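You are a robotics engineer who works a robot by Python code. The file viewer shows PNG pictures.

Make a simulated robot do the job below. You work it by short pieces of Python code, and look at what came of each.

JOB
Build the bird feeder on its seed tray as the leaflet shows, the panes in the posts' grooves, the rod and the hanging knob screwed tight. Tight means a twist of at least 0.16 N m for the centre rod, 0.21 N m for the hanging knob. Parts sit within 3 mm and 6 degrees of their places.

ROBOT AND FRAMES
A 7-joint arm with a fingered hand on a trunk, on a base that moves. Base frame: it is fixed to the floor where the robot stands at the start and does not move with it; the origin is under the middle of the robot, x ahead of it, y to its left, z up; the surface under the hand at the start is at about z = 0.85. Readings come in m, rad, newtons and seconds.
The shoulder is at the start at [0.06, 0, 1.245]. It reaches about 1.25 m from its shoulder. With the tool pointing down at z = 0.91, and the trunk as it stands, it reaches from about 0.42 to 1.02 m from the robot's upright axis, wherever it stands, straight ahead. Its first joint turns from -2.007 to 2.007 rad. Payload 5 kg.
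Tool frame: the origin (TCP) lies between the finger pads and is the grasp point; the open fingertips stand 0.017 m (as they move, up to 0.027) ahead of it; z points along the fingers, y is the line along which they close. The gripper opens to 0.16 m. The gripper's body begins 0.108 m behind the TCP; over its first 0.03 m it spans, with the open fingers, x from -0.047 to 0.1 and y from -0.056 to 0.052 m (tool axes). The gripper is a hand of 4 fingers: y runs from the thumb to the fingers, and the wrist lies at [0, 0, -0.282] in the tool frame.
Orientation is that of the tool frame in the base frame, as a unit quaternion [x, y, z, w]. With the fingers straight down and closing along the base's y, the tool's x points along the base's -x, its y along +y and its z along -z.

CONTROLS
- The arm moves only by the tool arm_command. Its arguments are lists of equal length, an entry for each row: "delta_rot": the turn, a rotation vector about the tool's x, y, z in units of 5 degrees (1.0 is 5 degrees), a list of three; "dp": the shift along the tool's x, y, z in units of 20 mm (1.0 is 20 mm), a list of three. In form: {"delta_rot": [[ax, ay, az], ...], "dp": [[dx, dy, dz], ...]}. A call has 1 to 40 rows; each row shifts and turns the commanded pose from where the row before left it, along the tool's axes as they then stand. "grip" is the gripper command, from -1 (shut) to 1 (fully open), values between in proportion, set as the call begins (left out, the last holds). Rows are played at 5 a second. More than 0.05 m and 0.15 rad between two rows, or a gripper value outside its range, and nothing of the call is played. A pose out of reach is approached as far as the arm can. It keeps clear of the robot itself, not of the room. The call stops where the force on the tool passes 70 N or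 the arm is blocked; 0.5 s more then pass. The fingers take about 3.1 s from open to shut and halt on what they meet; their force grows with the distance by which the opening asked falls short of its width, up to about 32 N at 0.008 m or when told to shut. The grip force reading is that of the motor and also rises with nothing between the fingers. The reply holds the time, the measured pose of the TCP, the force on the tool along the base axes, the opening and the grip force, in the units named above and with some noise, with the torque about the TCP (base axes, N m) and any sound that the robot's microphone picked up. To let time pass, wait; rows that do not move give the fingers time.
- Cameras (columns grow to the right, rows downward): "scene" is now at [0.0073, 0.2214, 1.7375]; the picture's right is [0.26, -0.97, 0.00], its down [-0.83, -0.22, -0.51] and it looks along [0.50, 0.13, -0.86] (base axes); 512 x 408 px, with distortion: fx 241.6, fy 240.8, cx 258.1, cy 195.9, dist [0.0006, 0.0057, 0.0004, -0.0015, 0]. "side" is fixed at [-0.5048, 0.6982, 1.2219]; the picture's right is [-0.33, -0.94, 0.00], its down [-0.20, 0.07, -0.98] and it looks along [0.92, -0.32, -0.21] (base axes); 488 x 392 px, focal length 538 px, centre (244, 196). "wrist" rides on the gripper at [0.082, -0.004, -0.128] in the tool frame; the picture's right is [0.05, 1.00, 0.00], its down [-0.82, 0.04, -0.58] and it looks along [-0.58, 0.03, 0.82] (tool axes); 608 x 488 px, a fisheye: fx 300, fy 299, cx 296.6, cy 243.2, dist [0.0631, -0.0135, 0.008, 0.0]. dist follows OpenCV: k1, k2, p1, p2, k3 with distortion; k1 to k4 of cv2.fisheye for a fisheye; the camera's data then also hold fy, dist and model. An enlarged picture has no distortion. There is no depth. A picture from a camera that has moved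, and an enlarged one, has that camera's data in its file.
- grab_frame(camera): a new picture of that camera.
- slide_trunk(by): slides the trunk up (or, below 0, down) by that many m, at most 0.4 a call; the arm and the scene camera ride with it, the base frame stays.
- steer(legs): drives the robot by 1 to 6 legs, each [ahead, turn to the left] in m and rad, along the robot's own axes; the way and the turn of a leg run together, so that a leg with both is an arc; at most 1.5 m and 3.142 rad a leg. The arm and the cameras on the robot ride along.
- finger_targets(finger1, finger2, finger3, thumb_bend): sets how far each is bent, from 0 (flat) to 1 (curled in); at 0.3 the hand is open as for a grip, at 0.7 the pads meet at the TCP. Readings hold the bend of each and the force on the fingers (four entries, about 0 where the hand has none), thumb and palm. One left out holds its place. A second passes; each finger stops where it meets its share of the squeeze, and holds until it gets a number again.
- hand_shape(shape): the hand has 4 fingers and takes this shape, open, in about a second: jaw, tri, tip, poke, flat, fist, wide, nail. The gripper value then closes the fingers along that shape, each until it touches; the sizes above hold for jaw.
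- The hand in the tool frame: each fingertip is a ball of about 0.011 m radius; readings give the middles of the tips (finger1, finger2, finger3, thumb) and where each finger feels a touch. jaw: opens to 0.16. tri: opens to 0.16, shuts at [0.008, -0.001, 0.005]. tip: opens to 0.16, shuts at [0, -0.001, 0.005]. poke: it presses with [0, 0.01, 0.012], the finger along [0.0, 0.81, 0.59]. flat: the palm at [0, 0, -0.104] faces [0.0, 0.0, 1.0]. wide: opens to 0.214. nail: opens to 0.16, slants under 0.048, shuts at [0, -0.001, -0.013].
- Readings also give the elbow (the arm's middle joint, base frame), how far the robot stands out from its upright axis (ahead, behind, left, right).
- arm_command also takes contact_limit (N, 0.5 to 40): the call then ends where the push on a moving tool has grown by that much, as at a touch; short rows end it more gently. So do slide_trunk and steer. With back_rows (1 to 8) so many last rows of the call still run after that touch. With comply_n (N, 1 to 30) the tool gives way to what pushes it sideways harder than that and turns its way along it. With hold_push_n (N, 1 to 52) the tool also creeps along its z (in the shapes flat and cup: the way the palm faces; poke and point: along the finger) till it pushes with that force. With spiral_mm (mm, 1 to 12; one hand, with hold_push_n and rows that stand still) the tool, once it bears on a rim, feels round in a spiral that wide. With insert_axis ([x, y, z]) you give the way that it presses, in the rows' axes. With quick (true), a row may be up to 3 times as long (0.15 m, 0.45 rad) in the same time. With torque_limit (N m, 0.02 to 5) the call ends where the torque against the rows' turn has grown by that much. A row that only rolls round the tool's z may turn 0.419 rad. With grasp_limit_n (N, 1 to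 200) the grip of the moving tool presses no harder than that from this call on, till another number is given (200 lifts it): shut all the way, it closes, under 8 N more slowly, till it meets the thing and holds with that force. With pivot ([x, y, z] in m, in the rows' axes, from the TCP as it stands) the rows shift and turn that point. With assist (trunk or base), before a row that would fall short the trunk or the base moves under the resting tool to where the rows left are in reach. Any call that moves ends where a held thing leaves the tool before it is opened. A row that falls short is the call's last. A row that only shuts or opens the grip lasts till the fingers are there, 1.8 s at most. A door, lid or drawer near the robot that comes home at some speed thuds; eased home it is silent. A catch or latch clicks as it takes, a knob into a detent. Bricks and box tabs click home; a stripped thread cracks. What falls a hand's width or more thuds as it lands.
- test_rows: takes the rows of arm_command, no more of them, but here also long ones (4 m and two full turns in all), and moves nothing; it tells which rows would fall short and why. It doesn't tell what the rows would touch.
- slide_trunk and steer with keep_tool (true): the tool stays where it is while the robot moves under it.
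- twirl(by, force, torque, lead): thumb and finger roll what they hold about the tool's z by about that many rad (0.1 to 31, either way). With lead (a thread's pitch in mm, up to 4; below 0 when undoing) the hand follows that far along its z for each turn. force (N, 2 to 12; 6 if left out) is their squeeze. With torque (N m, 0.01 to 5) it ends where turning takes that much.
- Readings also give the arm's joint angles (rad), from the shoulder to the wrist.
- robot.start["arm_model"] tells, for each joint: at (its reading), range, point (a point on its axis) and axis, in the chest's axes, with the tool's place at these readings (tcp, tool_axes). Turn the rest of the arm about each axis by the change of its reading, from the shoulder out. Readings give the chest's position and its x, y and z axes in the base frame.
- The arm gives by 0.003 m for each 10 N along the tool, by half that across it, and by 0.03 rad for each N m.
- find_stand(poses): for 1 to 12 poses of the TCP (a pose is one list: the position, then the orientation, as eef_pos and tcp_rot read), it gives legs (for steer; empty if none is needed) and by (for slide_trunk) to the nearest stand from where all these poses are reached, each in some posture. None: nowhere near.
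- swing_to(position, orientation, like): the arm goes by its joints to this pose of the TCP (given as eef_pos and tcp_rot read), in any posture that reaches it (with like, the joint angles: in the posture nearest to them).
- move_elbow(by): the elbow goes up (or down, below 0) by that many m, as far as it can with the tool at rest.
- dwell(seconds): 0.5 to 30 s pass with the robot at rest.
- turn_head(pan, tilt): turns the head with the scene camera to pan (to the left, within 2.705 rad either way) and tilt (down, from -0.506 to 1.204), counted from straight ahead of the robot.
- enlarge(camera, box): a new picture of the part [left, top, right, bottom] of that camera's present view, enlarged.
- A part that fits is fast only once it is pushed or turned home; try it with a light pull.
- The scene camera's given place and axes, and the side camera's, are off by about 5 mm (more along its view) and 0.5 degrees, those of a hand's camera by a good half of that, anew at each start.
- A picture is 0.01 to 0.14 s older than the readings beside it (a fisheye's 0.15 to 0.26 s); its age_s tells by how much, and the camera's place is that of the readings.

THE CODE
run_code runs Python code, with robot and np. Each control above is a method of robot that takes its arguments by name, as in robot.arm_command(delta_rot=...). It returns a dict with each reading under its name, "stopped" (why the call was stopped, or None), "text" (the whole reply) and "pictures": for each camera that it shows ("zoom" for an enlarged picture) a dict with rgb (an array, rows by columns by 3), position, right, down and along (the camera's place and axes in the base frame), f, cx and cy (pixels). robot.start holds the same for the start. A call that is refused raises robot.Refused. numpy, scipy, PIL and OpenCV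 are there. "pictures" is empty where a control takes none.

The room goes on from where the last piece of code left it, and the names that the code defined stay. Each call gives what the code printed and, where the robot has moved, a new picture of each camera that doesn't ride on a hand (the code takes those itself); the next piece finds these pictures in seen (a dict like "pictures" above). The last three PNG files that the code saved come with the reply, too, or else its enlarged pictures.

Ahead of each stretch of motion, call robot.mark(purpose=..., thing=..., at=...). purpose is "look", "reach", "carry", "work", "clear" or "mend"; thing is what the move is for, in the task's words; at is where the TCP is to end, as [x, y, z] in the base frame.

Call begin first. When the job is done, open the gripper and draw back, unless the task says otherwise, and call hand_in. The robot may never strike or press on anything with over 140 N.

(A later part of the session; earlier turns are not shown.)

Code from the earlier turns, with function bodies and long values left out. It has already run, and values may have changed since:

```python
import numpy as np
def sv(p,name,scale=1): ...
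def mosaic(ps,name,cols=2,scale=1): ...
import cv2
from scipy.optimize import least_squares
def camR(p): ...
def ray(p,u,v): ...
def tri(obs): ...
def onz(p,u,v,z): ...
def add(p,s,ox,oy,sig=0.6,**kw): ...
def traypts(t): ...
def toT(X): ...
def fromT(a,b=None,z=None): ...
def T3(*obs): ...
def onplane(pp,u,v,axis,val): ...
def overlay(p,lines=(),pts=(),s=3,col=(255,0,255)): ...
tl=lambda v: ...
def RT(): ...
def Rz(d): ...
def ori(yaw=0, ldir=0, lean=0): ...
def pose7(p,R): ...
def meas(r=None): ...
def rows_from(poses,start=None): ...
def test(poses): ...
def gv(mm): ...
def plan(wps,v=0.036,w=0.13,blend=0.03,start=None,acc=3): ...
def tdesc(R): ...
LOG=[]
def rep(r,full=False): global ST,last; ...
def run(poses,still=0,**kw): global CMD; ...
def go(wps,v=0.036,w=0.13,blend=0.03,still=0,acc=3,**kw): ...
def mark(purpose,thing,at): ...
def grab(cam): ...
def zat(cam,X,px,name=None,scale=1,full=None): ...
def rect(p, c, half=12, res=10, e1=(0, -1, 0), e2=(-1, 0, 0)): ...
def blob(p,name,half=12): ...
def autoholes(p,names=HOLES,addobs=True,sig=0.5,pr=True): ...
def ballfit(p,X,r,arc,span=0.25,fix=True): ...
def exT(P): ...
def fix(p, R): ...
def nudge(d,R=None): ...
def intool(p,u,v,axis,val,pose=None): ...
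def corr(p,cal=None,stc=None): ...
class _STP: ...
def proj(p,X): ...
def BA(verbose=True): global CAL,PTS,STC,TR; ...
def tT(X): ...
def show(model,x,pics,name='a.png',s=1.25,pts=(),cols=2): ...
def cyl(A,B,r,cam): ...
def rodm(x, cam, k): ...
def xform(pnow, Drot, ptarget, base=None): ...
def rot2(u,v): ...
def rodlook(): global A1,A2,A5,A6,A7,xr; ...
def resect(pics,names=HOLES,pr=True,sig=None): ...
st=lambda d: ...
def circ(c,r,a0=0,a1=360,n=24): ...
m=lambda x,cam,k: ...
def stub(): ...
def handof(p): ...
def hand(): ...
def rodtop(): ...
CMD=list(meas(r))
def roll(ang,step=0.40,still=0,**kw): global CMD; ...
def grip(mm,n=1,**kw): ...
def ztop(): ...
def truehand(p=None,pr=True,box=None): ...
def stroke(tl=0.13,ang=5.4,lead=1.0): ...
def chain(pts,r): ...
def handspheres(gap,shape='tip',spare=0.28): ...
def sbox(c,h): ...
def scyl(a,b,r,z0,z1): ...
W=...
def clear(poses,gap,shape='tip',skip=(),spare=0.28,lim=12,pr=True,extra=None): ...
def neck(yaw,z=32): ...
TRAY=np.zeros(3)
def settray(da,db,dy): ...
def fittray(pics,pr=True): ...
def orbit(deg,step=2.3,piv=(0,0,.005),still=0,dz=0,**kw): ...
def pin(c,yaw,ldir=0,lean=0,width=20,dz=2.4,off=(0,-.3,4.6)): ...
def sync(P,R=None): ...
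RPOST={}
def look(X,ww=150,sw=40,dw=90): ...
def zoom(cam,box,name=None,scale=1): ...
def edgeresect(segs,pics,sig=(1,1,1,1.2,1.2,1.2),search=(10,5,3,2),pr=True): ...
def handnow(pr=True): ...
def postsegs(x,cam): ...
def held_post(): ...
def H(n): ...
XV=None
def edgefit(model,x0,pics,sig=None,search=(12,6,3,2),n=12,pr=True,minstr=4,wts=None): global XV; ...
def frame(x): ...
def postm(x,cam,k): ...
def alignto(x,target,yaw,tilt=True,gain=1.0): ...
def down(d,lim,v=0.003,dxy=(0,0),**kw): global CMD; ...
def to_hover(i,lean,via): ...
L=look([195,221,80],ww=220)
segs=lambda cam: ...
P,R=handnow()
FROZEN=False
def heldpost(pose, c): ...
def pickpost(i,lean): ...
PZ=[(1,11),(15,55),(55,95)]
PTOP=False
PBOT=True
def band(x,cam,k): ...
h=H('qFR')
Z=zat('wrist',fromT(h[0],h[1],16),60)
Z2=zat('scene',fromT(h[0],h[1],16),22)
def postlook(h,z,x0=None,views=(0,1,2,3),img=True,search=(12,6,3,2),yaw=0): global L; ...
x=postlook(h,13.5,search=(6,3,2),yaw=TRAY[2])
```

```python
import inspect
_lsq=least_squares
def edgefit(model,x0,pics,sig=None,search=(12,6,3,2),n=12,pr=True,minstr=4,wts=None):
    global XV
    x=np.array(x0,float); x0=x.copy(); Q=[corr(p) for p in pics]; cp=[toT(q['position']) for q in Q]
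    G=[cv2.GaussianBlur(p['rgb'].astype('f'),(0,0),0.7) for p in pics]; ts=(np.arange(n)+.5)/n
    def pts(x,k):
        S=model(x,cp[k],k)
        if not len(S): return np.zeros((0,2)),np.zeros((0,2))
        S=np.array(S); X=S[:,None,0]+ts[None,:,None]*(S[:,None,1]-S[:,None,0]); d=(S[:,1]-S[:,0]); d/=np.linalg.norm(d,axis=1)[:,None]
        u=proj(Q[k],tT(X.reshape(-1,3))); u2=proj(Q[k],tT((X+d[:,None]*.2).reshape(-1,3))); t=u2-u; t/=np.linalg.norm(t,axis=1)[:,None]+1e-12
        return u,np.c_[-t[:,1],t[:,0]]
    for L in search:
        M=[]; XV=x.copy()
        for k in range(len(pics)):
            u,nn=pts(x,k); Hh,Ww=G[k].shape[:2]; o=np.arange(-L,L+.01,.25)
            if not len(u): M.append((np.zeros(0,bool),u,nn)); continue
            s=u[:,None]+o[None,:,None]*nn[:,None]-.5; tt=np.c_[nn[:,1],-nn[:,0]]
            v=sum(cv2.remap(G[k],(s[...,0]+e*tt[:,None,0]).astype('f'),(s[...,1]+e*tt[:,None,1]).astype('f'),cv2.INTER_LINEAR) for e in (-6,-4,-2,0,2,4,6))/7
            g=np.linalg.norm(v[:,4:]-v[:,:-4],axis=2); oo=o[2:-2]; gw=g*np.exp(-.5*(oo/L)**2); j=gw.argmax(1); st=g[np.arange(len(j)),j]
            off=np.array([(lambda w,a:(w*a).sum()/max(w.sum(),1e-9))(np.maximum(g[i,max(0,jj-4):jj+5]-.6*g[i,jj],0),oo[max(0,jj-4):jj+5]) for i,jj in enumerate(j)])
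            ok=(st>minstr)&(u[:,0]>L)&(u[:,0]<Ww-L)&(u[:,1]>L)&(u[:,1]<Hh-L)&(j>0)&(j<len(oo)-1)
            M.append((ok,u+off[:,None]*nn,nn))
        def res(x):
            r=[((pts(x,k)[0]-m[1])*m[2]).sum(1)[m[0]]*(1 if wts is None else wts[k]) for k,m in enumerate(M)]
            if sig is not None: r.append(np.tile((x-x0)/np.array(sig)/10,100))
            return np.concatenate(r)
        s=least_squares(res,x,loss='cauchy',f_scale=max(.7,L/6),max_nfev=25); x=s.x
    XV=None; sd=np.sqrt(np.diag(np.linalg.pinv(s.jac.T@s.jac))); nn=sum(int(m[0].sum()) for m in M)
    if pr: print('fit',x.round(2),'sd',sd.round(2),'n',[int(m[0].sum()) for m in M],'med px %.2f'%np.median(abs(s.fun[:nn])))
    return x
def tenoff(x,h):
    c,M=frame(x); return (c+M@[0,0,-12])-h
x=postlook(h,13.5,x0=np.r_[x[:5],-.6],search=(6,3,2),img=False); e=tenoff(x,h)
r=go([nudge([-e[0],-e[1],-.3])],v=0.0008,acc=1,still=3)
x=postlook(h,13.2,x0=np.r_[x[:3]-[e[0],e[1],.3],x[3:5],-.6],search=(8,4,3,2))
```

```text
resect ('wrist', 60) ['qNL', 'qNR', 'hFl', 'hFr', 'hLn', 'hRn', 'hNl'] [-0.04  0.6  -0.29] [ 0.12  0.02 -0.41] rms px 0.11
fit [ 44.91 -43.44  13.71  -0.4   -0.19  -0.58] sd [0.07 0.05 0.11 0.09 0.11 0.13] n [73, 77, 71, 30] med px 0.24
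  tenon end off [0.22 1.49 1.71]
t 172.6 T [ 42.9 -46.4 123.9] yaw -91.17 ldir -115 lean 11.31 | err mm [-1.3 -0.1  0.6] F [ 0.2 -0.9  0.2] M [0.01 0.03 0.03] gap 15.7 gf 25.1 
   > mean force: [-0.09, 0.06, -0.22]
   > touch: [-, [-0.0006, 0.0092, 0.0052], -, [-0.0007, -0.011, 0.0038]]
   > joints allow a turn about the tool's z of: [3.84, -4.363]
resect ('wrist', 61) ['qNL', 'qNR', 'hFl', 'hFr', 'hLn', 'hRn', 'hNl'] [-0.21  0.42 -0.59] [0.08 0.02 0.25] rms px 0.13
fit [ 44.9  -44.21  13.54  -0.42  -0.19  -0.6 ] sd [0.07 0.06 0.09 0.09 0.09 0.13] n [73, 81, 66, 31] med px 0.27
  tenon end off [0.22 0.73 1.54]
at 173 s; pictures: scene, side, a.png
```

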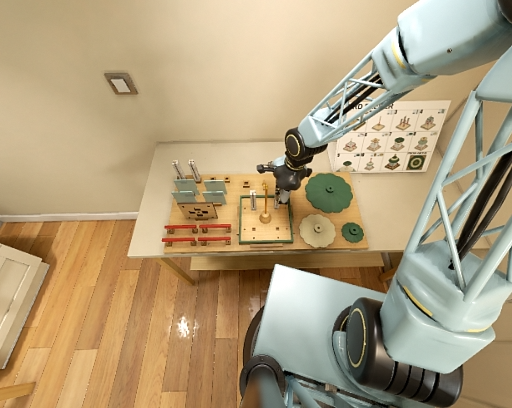

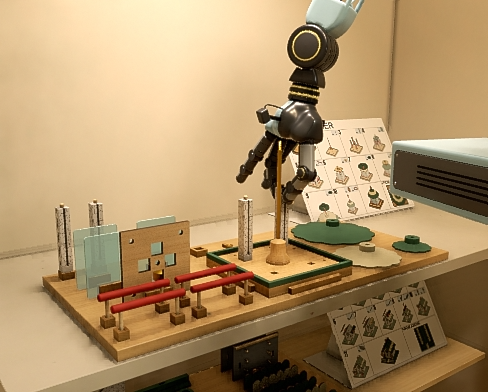

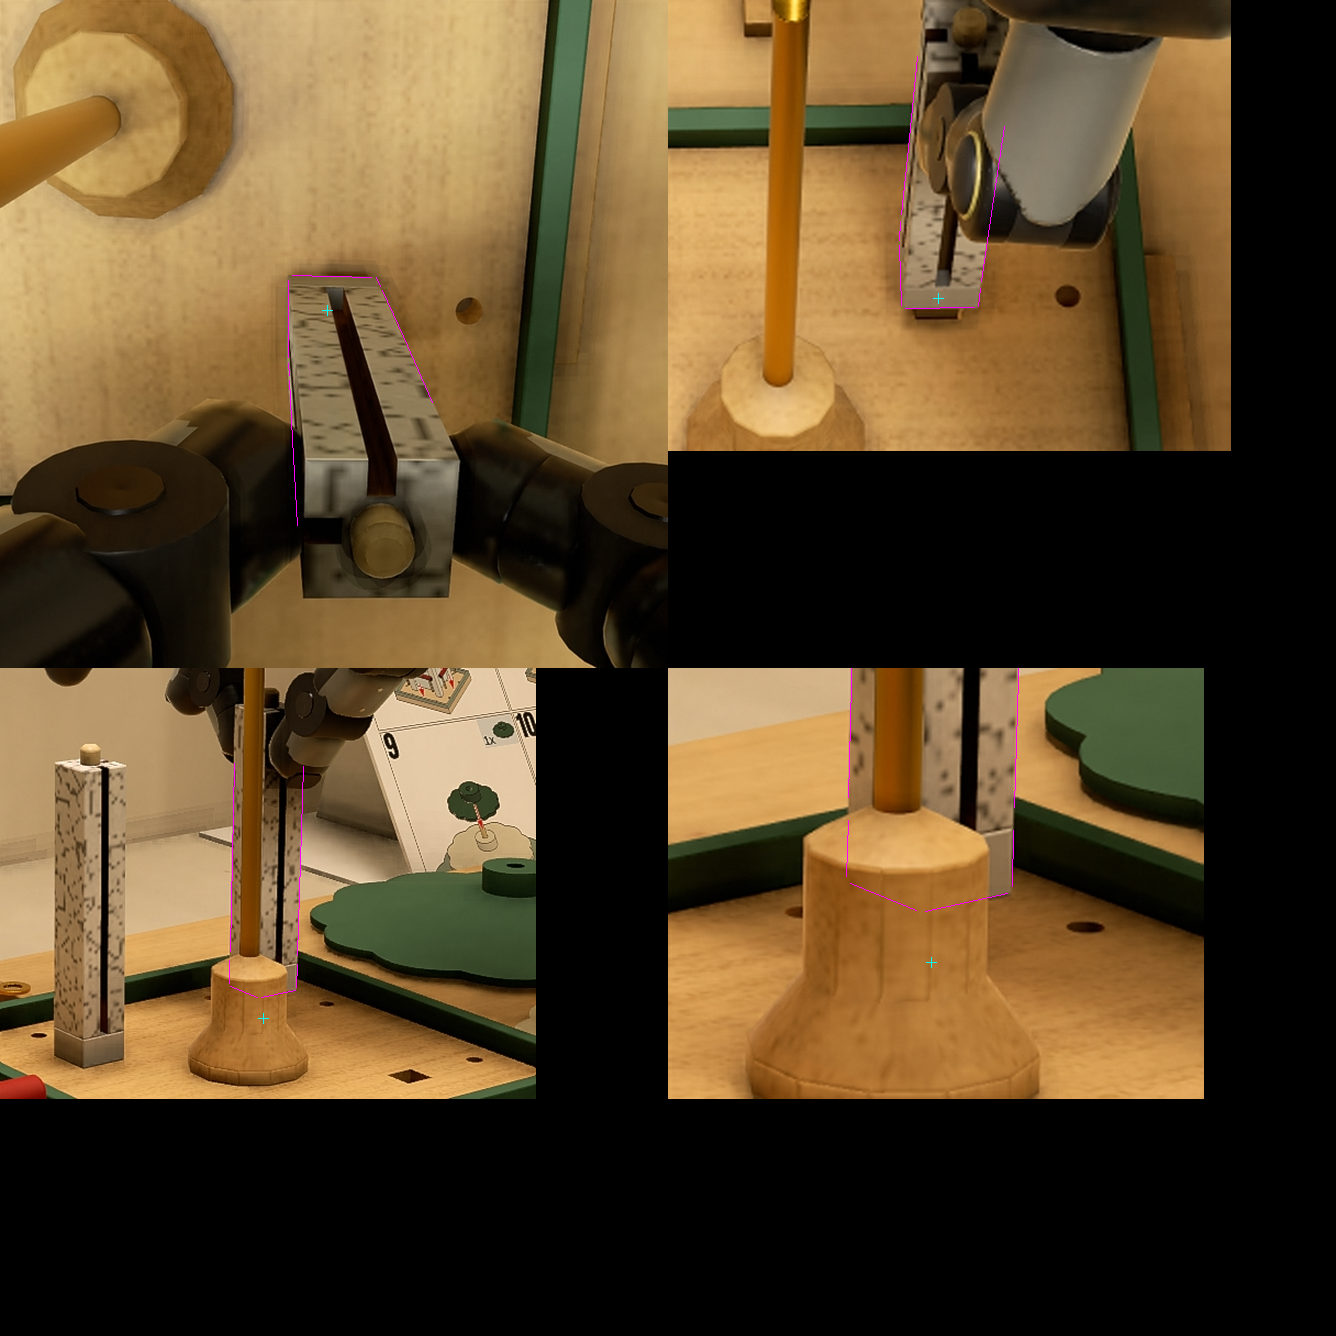

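```python
def insert(e,d,lim=6,v=3.0,first=.5):
    global CMD
    p0=CMD[0].copy(); R0=CMD[1].copy(); z0=meas()[0][2]; s=lambda k,z:(p0+np.array([-e[0]*k,-e[1]*k,-z])/1000@RT().T,R0)
    zs=[first*.4,first,first+1,first+2.5]
    while zs[-1]<d: zs.append(min(d,zs[-1]+v))
    r=run([s(.7,zs[0])]+[s(1,z) for z in zs[1:]],contact_limit=lim)
    dz=(z0-meas(r)[0][2])*1000
    if r['stopped']: CMD=list(s(1,np.clip(dz,0,d)))
    print('   went down %.1f'%dz); return r
e=tenoff(x,h); mark('work','post',nudge([0,0,-13.5])[0])
r=insert(e,14.8)
x=postlook(h,0.1,x0=[h[0],h[1],max(0,13.5-(LOG[-2]['eef_pos'][2]-r['eef_pos'][2])*1000),0,0,-.4],search=(10,5,3,2))
```

```text
t 174.5 T [ 43.4 -48.3 108.4] yaw -91.42 ldir -114 lean 11.11 | err mm [-0.6 -1.3 -0.1] F [0.3 0.  4.7] M [ 0.03 -0.01  0.02] gap 15.7 gf 25.0 
   > touch: [-, [-0.0003, 0.0098, 0.0053], -, [-0.0001, -0.0105, 0.0039]]
   > joints allow a turn about the tool's z of: [3.84, -4.363]
   went down 15.5
resect ('wrist', 62) ['qNL', 'qNR', 'hFl', 'hFr', 'hLn', 'hRn', 'hNl'] [-0.68  0.23  0.31] [ 0.09  0.33 -0.31] rms px 0.15
fit [ 44.69 -45.07  -0.02  -0.28  -0.58  -0.44] sd [0.07 0.05 0.11 0.11 0.09 0.13] n [67, 84, 71, 26] med px 0.27
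  tenon end off [ -0.03  -0.05 -12.02]
at 175 s; pictures: scene, side, a.png
```

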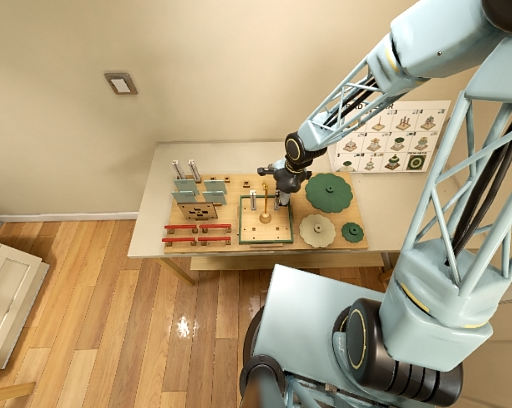

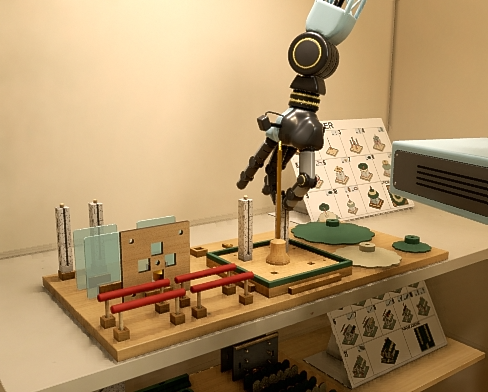

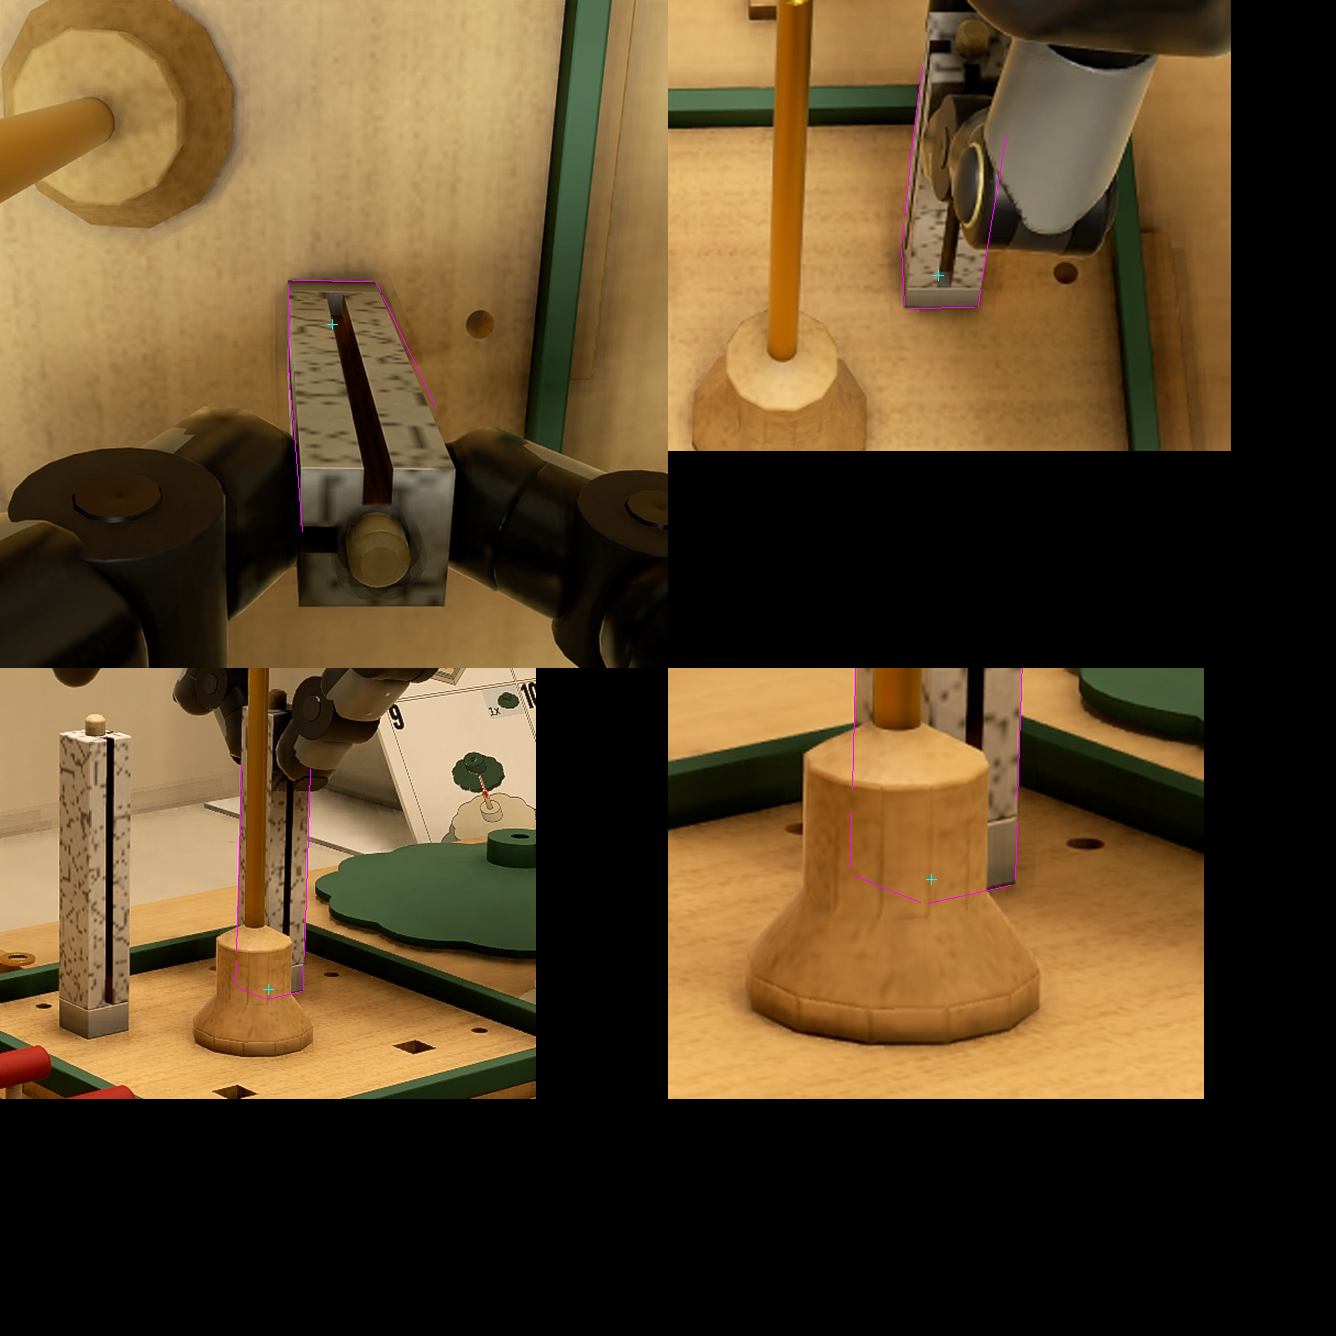

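```python
mark('clear','post',nudge([0,0,45])[0])
r=grip(38); W['postFR']=sbox([45,-45,63.5],[10,10,63.5])
r=to_hover(2,90,[pin([130,20,155],-90,-90,4)])
def rackfix(i,others):
    global PZ,PBOT,PTOP,FROZEN,P,R,L
    L=[zat('wrist',fromT(195,RPOST[i][1],80),220)]
    PZ=[(15,60),(60,118)];PBOT=False;PTOP=True;FROZEN=True
    segs=lambda cam: [s for s in postsegs(RPOST[i],cam) if s[0][2]>40 or not others]+sum([postsegs(RPOST[j],cam) for j in others],[])
    edgeresect(segs,[L[0]],search=(14,8,4,3,2)); P,R=handnow(); FROZEN=False
    Z=zat('side',fromT(0,0,60),130)
    mosaic([overlay(L[0],[tT(np.array(s)) for s in segs(toT(corr(L[0])['position']))],s=1.1),overlay(Z,s=1.3)],'a.png')
    PZ=[(1,11),(15,55),(55,95)];PTOP=False;PBOT=True
rackfix(2,[1])
```

```text
t 177.1 T [ 43.4 -48.3 108.6] yaw -91.17 ldir -114 lean 11.21 | err mm [-0.6 -1.3  0.1] F [-0.1 -1.3  0.2] M [-0.   -0.01 -0.01] gap 39.3 gf 0.1 
   > mean force: [0.0, -0.02, 0.89]
   > joints allow a turn about the tool's z of: [3.84, -4.363]
clear: [('f2', 'postFR', 8.3, 0), ('th', 'postFR', 9.4, 2), ('th', 'rackpost2', 9.4, 14), ('f2', 'rackpost2', 10.8, 14)]
t 180.7 T [191.5 281.7 134.7] yaw -89.78 ldir 112 lean 10.55 | err mm [-3.6 -1.9  0.2] F [0.2 1.  0.1] M [-0.02 -0.04 -0.05] gap 39.4 gf 0.0 
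   > mean force: [0.5, 0.49, -0.24]
   > joints allow a turn about the tool's z of: [2.793, -4.363]
fit [ 1.82 -0.23  1.54 -0.35  2.62  0.48] sd [0.07 0.1  0.22 1.13 1.14 0.88] n [140] med px 0.45
  true hand [194.64 282.17 135.6 ] yaw -89.57 ldir 111 lean 10.44 | cam-read [192.82 282.4  134.06] | cmd [195.02 283.61 134.54] yaw -89.70 ldir 109 lean 10.57
at 181 s; pictures: scene, side, a.png
```

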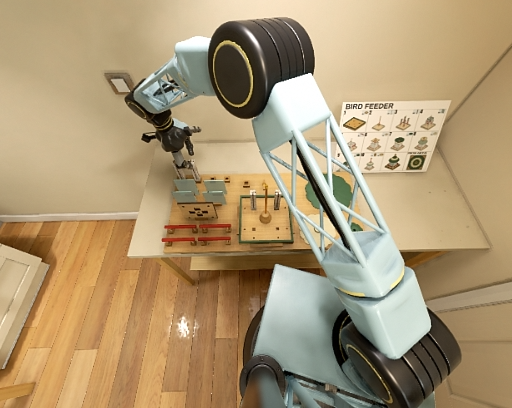

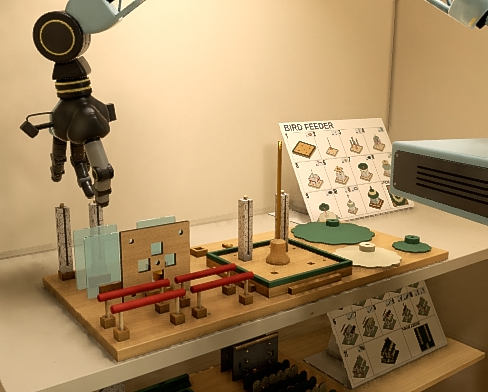

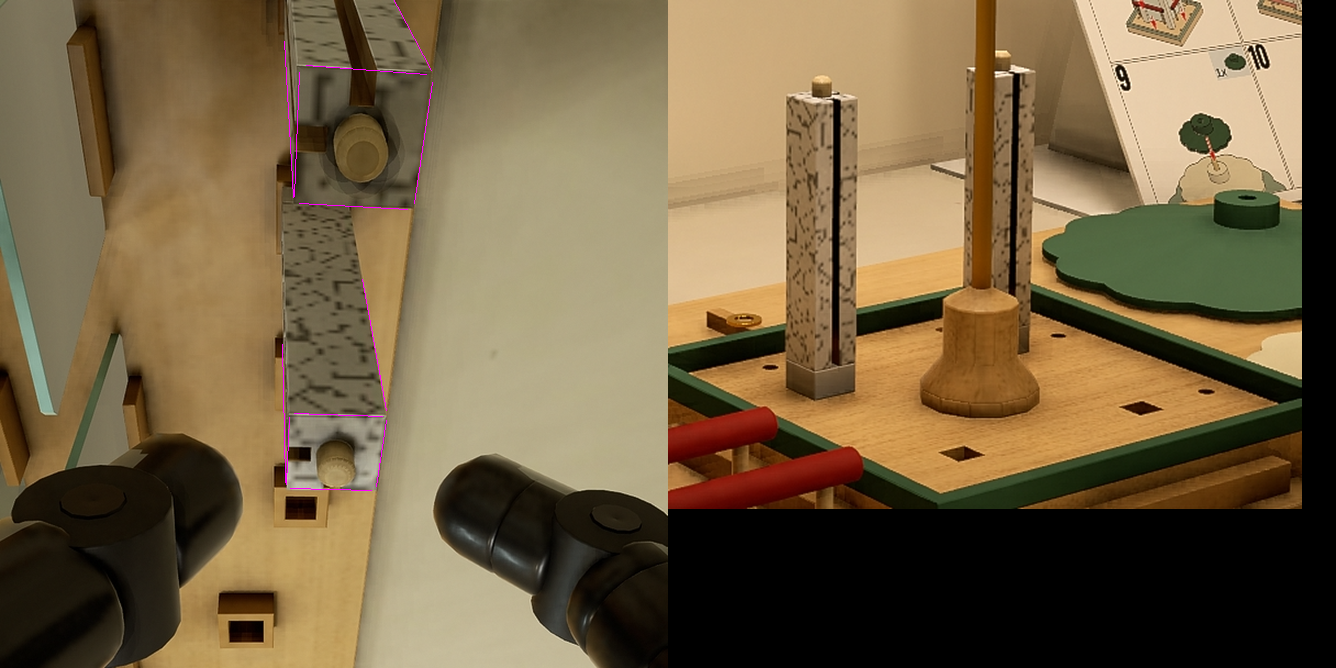

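```python
hp=pickpost(2,90)
h=H('qNL'); mark('carry','post',pin([h[0],h[1],105],0,180,10)[0])
ps=plan([pin([195,282,146],-90,90,10),pin([190,130,148],-65,115,10),pin([80,108,148],-35,145,10),pin([-20,98,148],-10,170,10),pin([h[0],h[1]+8,146],0,180,10),pin([h[0],h[1],122],0,180,10)],v=0.03,blend=0.025)
o=clear(ps,16,extra=hp,skip=[('held','board'),('held','tray')]); assert not o or o[0][1][0]>4
t=test(ps); print(t[:80]); assert t.startswith('every')
r=run(ps,still=5)
x=postlook(h,17,search=(16,10,6,3,2))
```

```text
t 182.0 T [192.9 283.  103.8] yaw -89.62 ldir 109 lean 10.63 | err mm [-2.2 -0.5 -1.3] F [ 0.4  0.2 -0.1] M [-0.   -0.01 -0.01] gap 33.0 gf 0.1 
   > joints allow a turn about the tool's z of: [2.793, -4.363]
t 183.5 T [192.8 282.9 103.8] yaw -89.62 ldir 109 lean 10.63 | err mm [-2.2 -0.6 -1.3] F [ 1.3  0.  -0.3] M [ 0.   -0.03 -0.02] gap 15.9 gf 25.5 
   > mean force: [0.04, -0.04, 0.04]
   > touch: [-, [0.0007, 0.0103, 0.0043], -, [-0.0008, -0.0101, 0.0041]]
   > joints allow a turn about the tool's z of: [2.793, -4.363]
clear: all > 12
every row is in reach
fingertips at the last pose, as now bent (base frame): [[0
t 188.5 T [-47.7  45.  125.5] yaw 0.34 ldir -162 lean 10.52 | err mm [-2.2 -0.6 -1. ] F [-0.1  0.7  0. ] M [0.03 0.   0.02] gap 15.8 gf 24.9 
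   > mean force: [0.05, 0.02, -0.4]
   > touch: [-, [-0.0001, 0.0098, 0.0052], -, [-0.0008, -0.0096, 0.004]]
   > joints allow a turn about the tool's z of: [4.712, -3.316]
resect ('wrist', 67) ['qNR', 'hLn', 'hRf', 'hRn', 'hNl', 'hNr'] [ 0.22  0.09 -0.18] [ 0.06 -0.05  0.04] rms px 0.06
fit [-45.81  45.92  18.66   0.13   0.8    0.1 ] sd [0.07 0.04 0.05 0.11 0.05 0.12] n [89, 81, 95, 56] med px 0.24
  tenon end off [-1.16  0.21  6.66]
at 189 s; pictures: scene, side, a.png
```

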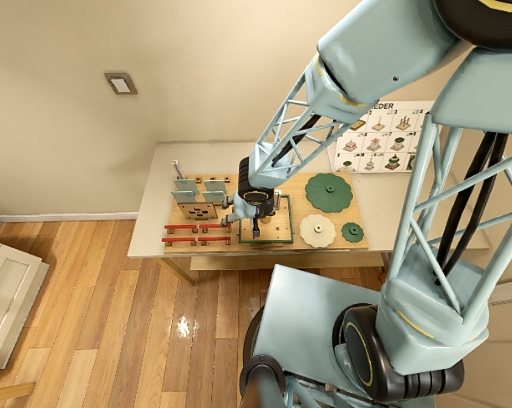

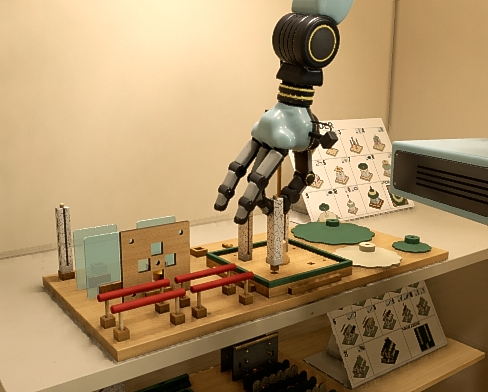

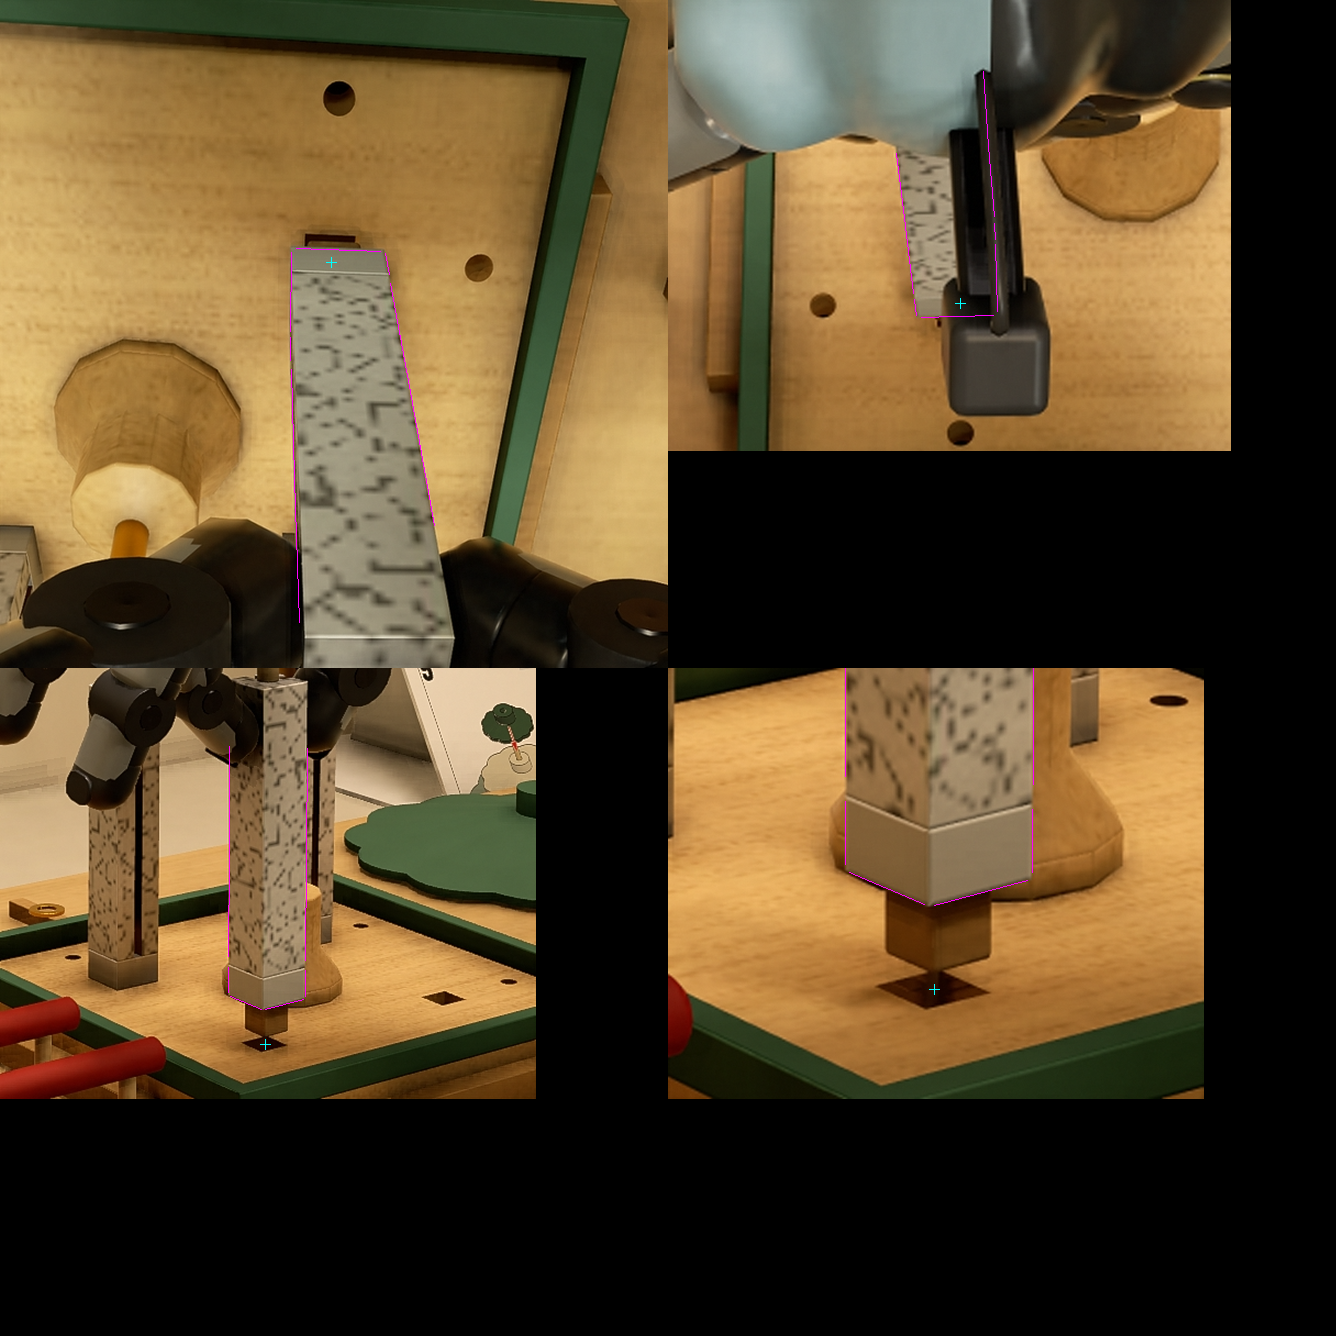

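```python
def placepost(x,h,views=(0,1,2,3)):
    for it in range(3):
        e=tenoff(x,h)
        if it and np.hypot(*e[:2])<0.8: break
        dz=max(e[2]-1.6,0) if it==0 else .2
        go([nudge([-e[0],-e[1],-dz])],v=0.003 if it==0 else .001,acc=1,still=3)
        x=postlook(h,x[2]-dz,x0=np.r_[x[:3]-[e[0],e[1],dz],x[3:]],search=(8,4,3,2),views=views,img=False)
    else:
        e=tenoff(x,h)
        if np.hypot(*e[:2])>=0.8: print('not aligned'); return x
    mark('work','post',nudge([0,0,-x[2]])[0]); z0=meas()[0][2]
    r=insert(e,x[2]+1.3)
    return postlook(h,0,x0=[h[0],h[1],max(0,x[2]-(z0-r['eef_pos'][2])*1000),x[3],x[4],x[5]],search=(12,6,3,2),views=views)
x=placepost(x,h,views=(0,2,3))
```

```text
t 189.6 T [-45.5  45.9 121.6] yaw 0.34 ldir -162 lean 10.52 | err mm [-1.2  0.5  0.1] F [-0.8 -0.4 -0.4] M [-0.01 -0.02 -0.01] gap 15.8 gf 24.9 
   > mean force: [-0.02, -0.2, -0.16]
   > touch: [-, [-0.0009, 0.0097, 0.0043], -, [0.0, -0.0099, 0.0042]]
   > joints allow a turn about the tool's z of: [4.712, -3.316]
resect ('wrist', 68) ['qNR', 'hLn', 'hRf', 'hRn', 'hNl', 'hNr'] [0.77 0.27 0.34] [-0.09 -0.28  0.17] rms px 0.11
fit [-44.2   46.19  13.45   0.31   0.7    0.03] sd [0.07 0.04 0.04 0.11 0.05 0.12] n [90, 94, 58] med px 0.12
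  tenon end off [0.41 0.5  1.45]
t 191.6 T [-48.2  45.6 108.8] yaw 0.34 ldir -162 lean 10.52 | err mm [-3.5  0.8  2.1] F [0.1 0.5 1.7] M [ 0.03 -0.02  0.  ] gap 15.9 gf 24.7 
   > touch: [-, [0.0001, 0.0094, 0.0046], -, [0.0002, -0.0097, 0.0046]]
   > joints allow a turn about the tool's z of: [5.061, -3.316]
   went down 12.8
resect ('wrist', 69) ['qNR', 'hLn', 'hRf', 'hRn', 'hNl', 'hNr'] [ 0.72 -0.19  0.43] [-0.21 -0.2  -0.06] rms px 0.14
fit [-44.66  45.49  -0.06   0.07   0.73   0.03] sd [0.06 0.04 0.04 0.11 0.05 0.12] n [90, 92, 59] med px 0.16
  tenon end off [  0.01  -0.2  -12.06]
at 192 s; pictures: scene, side, a.png
```

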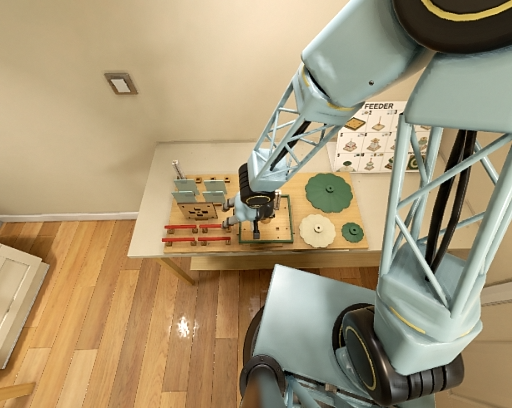

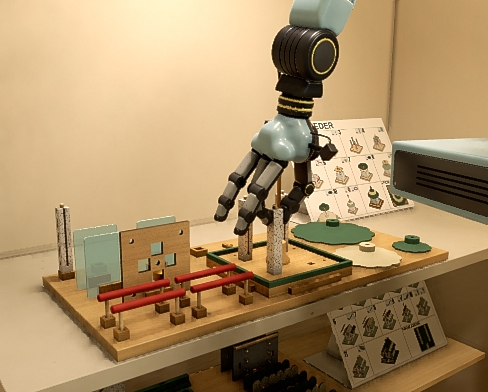

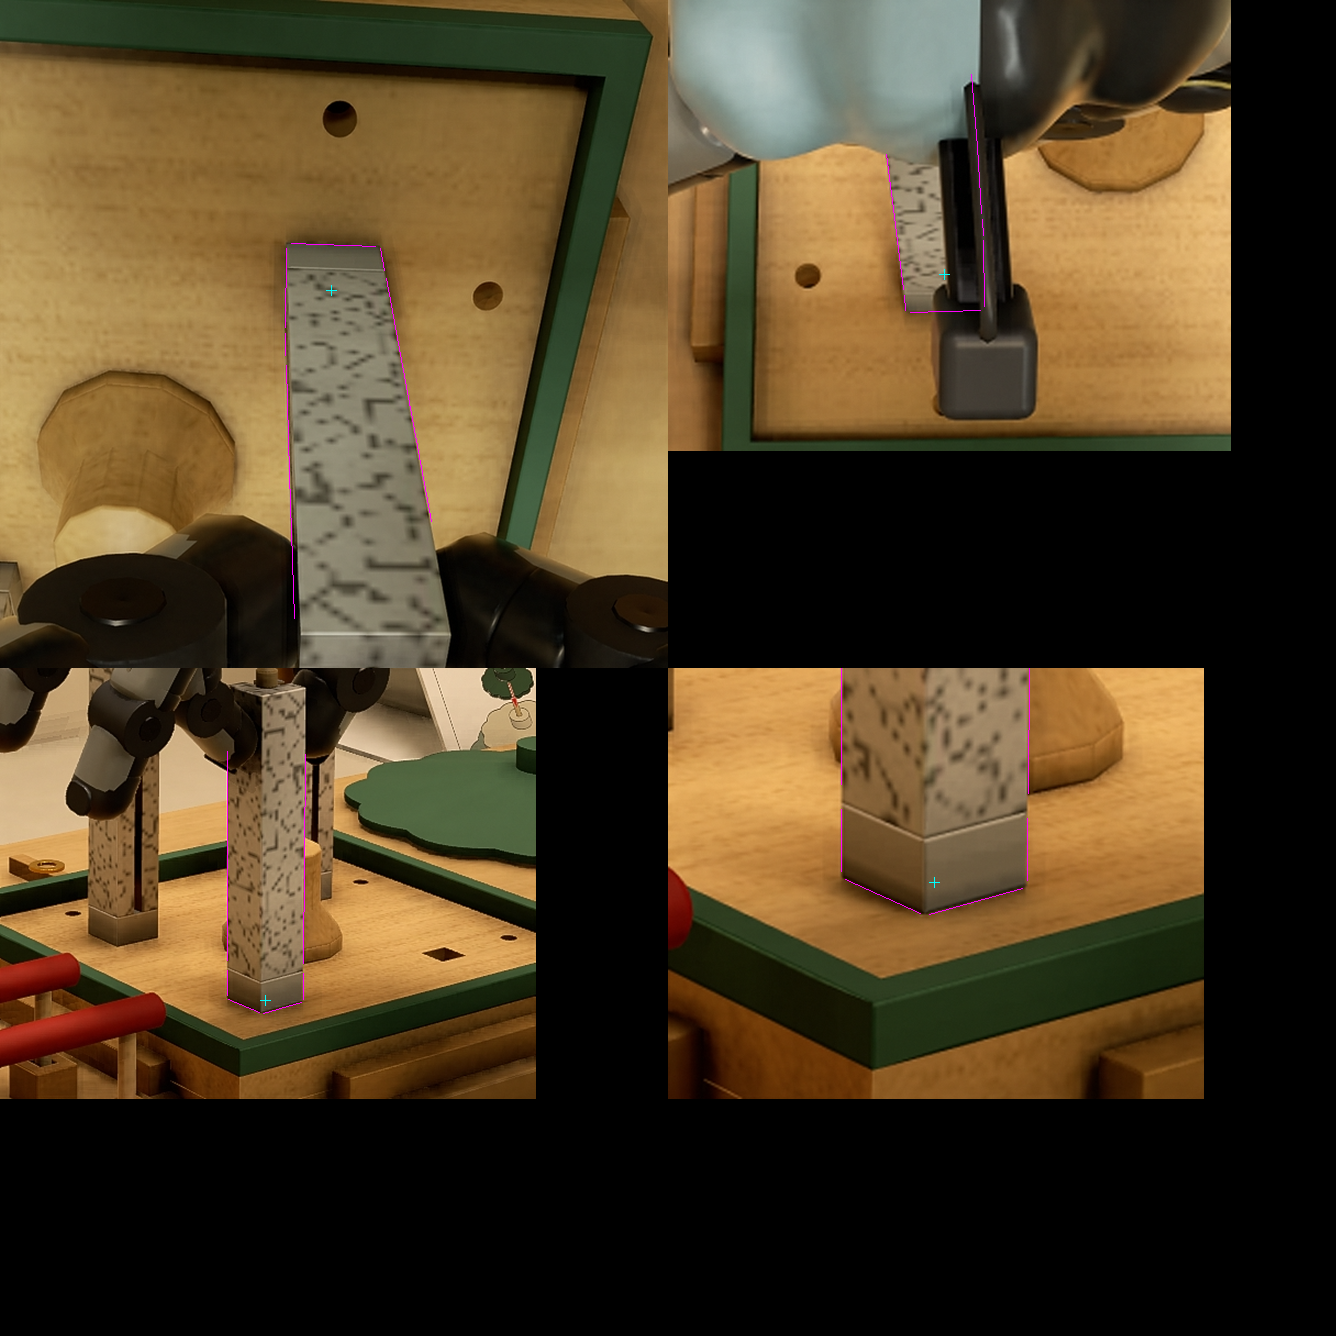

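```python
mark('clear','post',nudge([0,0,45])[0])
r=grip(38); W['postNL']=sbox([-45,45,63.5],[10,10,63.5])
r=to_hover(1,-90,[pin([30,170,160],-30,190,6)])
rackfix(1,[])
h=H('qNR')
way=[pin([195,344,148],-90,-90,10),pin([195,120,148],-90,-90,10),pin([140,-70,148],-120,-120,10),pin([30,-110,148],-160,-160,10),pin([h[0]+2,h[1]-30,147],-180,180,10),pin([h[0],h[1]-4,146],-180,180,10),pin([h[0],h[1],122],-180,180,10)]
print(test(way))
```

```text
t 193.3 T [-46.9  45.9 106.7] yaw 0.34 ldir -162 lean 10.52 | err mm [-2.1  1.  -0. ] F [-1.8  0.4  0. ] M [ 0.02 -0.02 -0.01] gap 39.3 gf 0.0 
   > mean force: [0.09, -0.33, 1.11]
   > joints allow a turn about the tool's z of: [5.061, -3.316]
clear: [('th', 'postNL', 7.7, 2), ('f2', 'postNL', 9.1, 0), ('th', 'rackpost1', 9.4, 16), ('f2', 'rackpost1', 10.8, 16)]
t 197.4 T [193.2 344.4 133. ] yaw -90.20 ldir -110 lean 10.44 | err mm [-1.9  0.6 -1.5] F [-0.7 -0.4 -1. ] M [-0.01  0.01 -0.03] gap 39.4 gf 0.0 
   > mean force: [0.18, 0.42, -0.18]
   > joints allow a turn about the tool's z of: [2.967, -4.363]
fit [ 1.78 -0.2   0.61 -0.44  2.79 -0.5 ] sd [0.11 0.22 0.6  1.17 1.11 1.2 ] n [93] med px 0.41
  true hand [195.18 344.01 134.58] yaw -90.28 ldir -110 lean 10.43 | cam-read [193.4  344.21 133.97] | cmd [195.02 343.83 134.54] yaw -90.30 ldir -109 lean 10.57
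every row is in reach
fingertips at the last pose, as now bent (base frame): [[0.43, 0.148, 1.041], [0.38, 0.232, 1.009], [0.374, 0.133, 1.029], [0.363, 0.291, 1.007]]
at 197 s; pictures: scene, side, a.png
```

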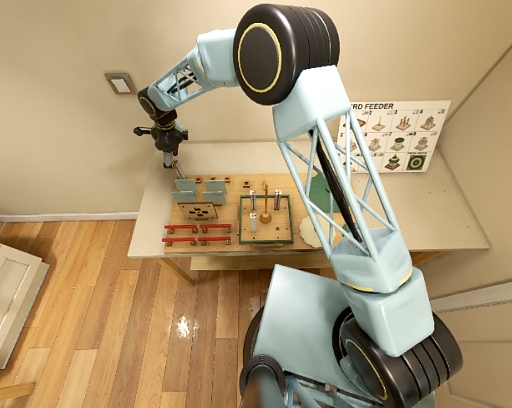

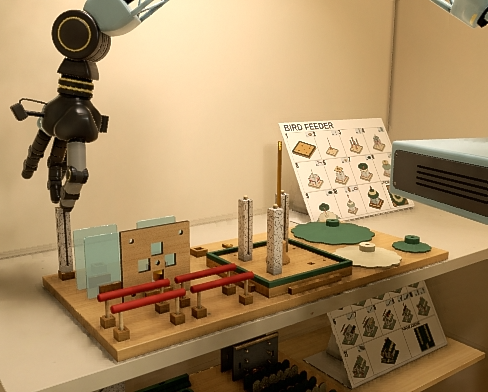

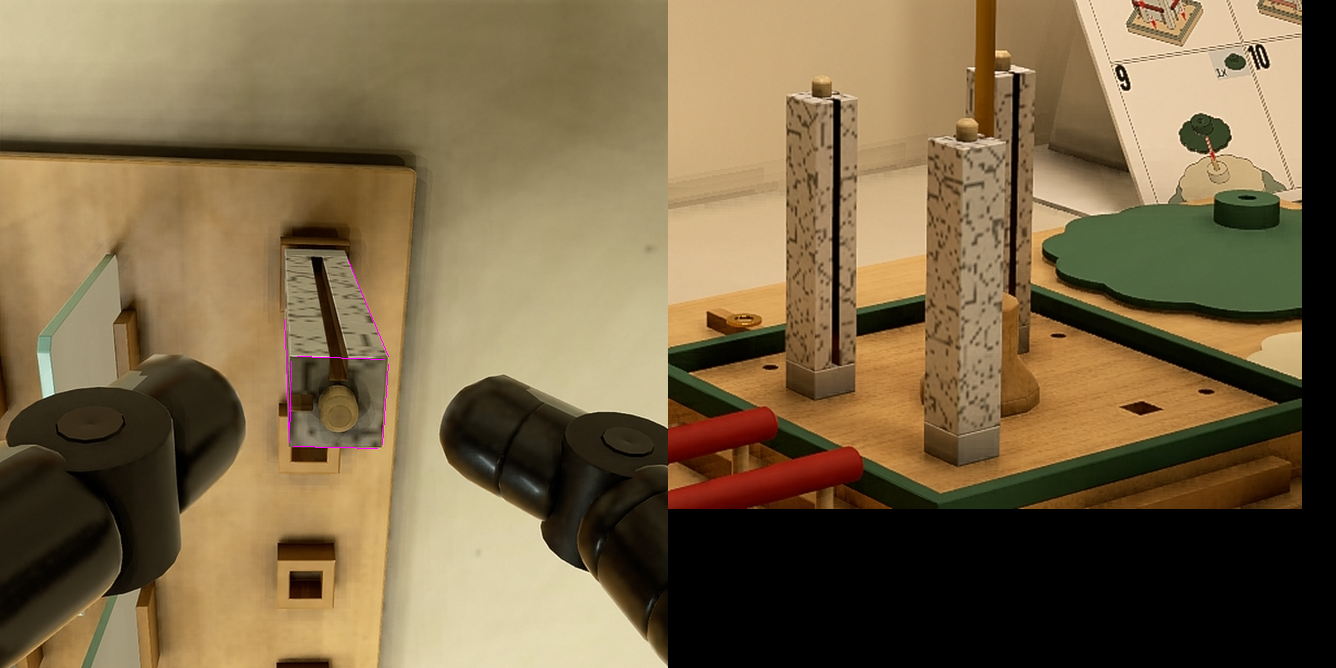

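```python
hp=pickpost(1,-90)
mark('carry','post',pin([h[0],h[1],105],-180,180,10)[0])
ps=plan(way,v=0.034,blend=0.035)
o=clear(ps,16,extra=hp,skip=[('held','board'),('held','tray')]); assert not o or o[0][1][0]>4
t=test(ps); print(t[:80]); assert t.startswith('every')
r=run(ps,still=5)
x=postlook(h,17,search=(16,10,6,3,2))
```

```text
t 198.8 T [192.9 342.9 105.7] yaw -90.20 ldir -110 lean 10.44 | err mm [-2.1 -0.8  0.6] F [-0.4 -0.5  0. ] M [0.02 0.02 0.02] gap 34.0 gf 0.0 
   > joints allow a turn about the tool's z of: [2.967, -4.363]
t 200.1 T [192.9 343.  105.5] yaw -90.20 ldir -110 lean 10.44 | err mm [-2.2 -0.7  0.4] F [-0.3 -0.3  0.9] M [ 0.01  0.02 -0.01] gap 18.0 gf 25.1 
   > mean force: [0.03, -0.19, -0.09]
   > touch: [-, [0.0007, 0.0109, 0.0053], -, [0.0004, -0.0089, 0.0041]]
   > joints allow a turn about the tool's z of: [2.967, -4.363]
clear: all > 12
every row is in reach
fingertips at the last pose, as now bent (base frame): [[0
t 206.5 T [-48.1 -45.4 126. ] yaw 179.75 ldir 161 lean 10.40 | err mm [-2.1 -0.9 -0.5] F [ 0.4  0.1 -1.3] M [ 0.02 -0.01  0.01] gap 17.8 gf 25.1 
   > mean force: [-0.1, 0.06, -0.21]
   > touch: [-, [0.0, 0.0109, 0.0043], -, [0.0005, -0.0084, 0.0042]]
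   > joints allow a turn about the tool's z of: [1.571, -6.283]
resect ('wrist', 74) ['hFl', 'hRf', 'hRn', 'hNl'] [ 0.58  0.63 -1.24] [ 0.11 -0.04 -0.59] rms px 0.32
fit [-45.92 -43.14  18.13  -0.07  -0.9    0.1 ] sd [0.06 0.04 0.05 0.09 0.06 0.13] n [78, 74, 93, 60] med px 0.22
  tenon end off [-0.73  1.45  6.13]
at 207 s; pictures: scene, side, a.png
```

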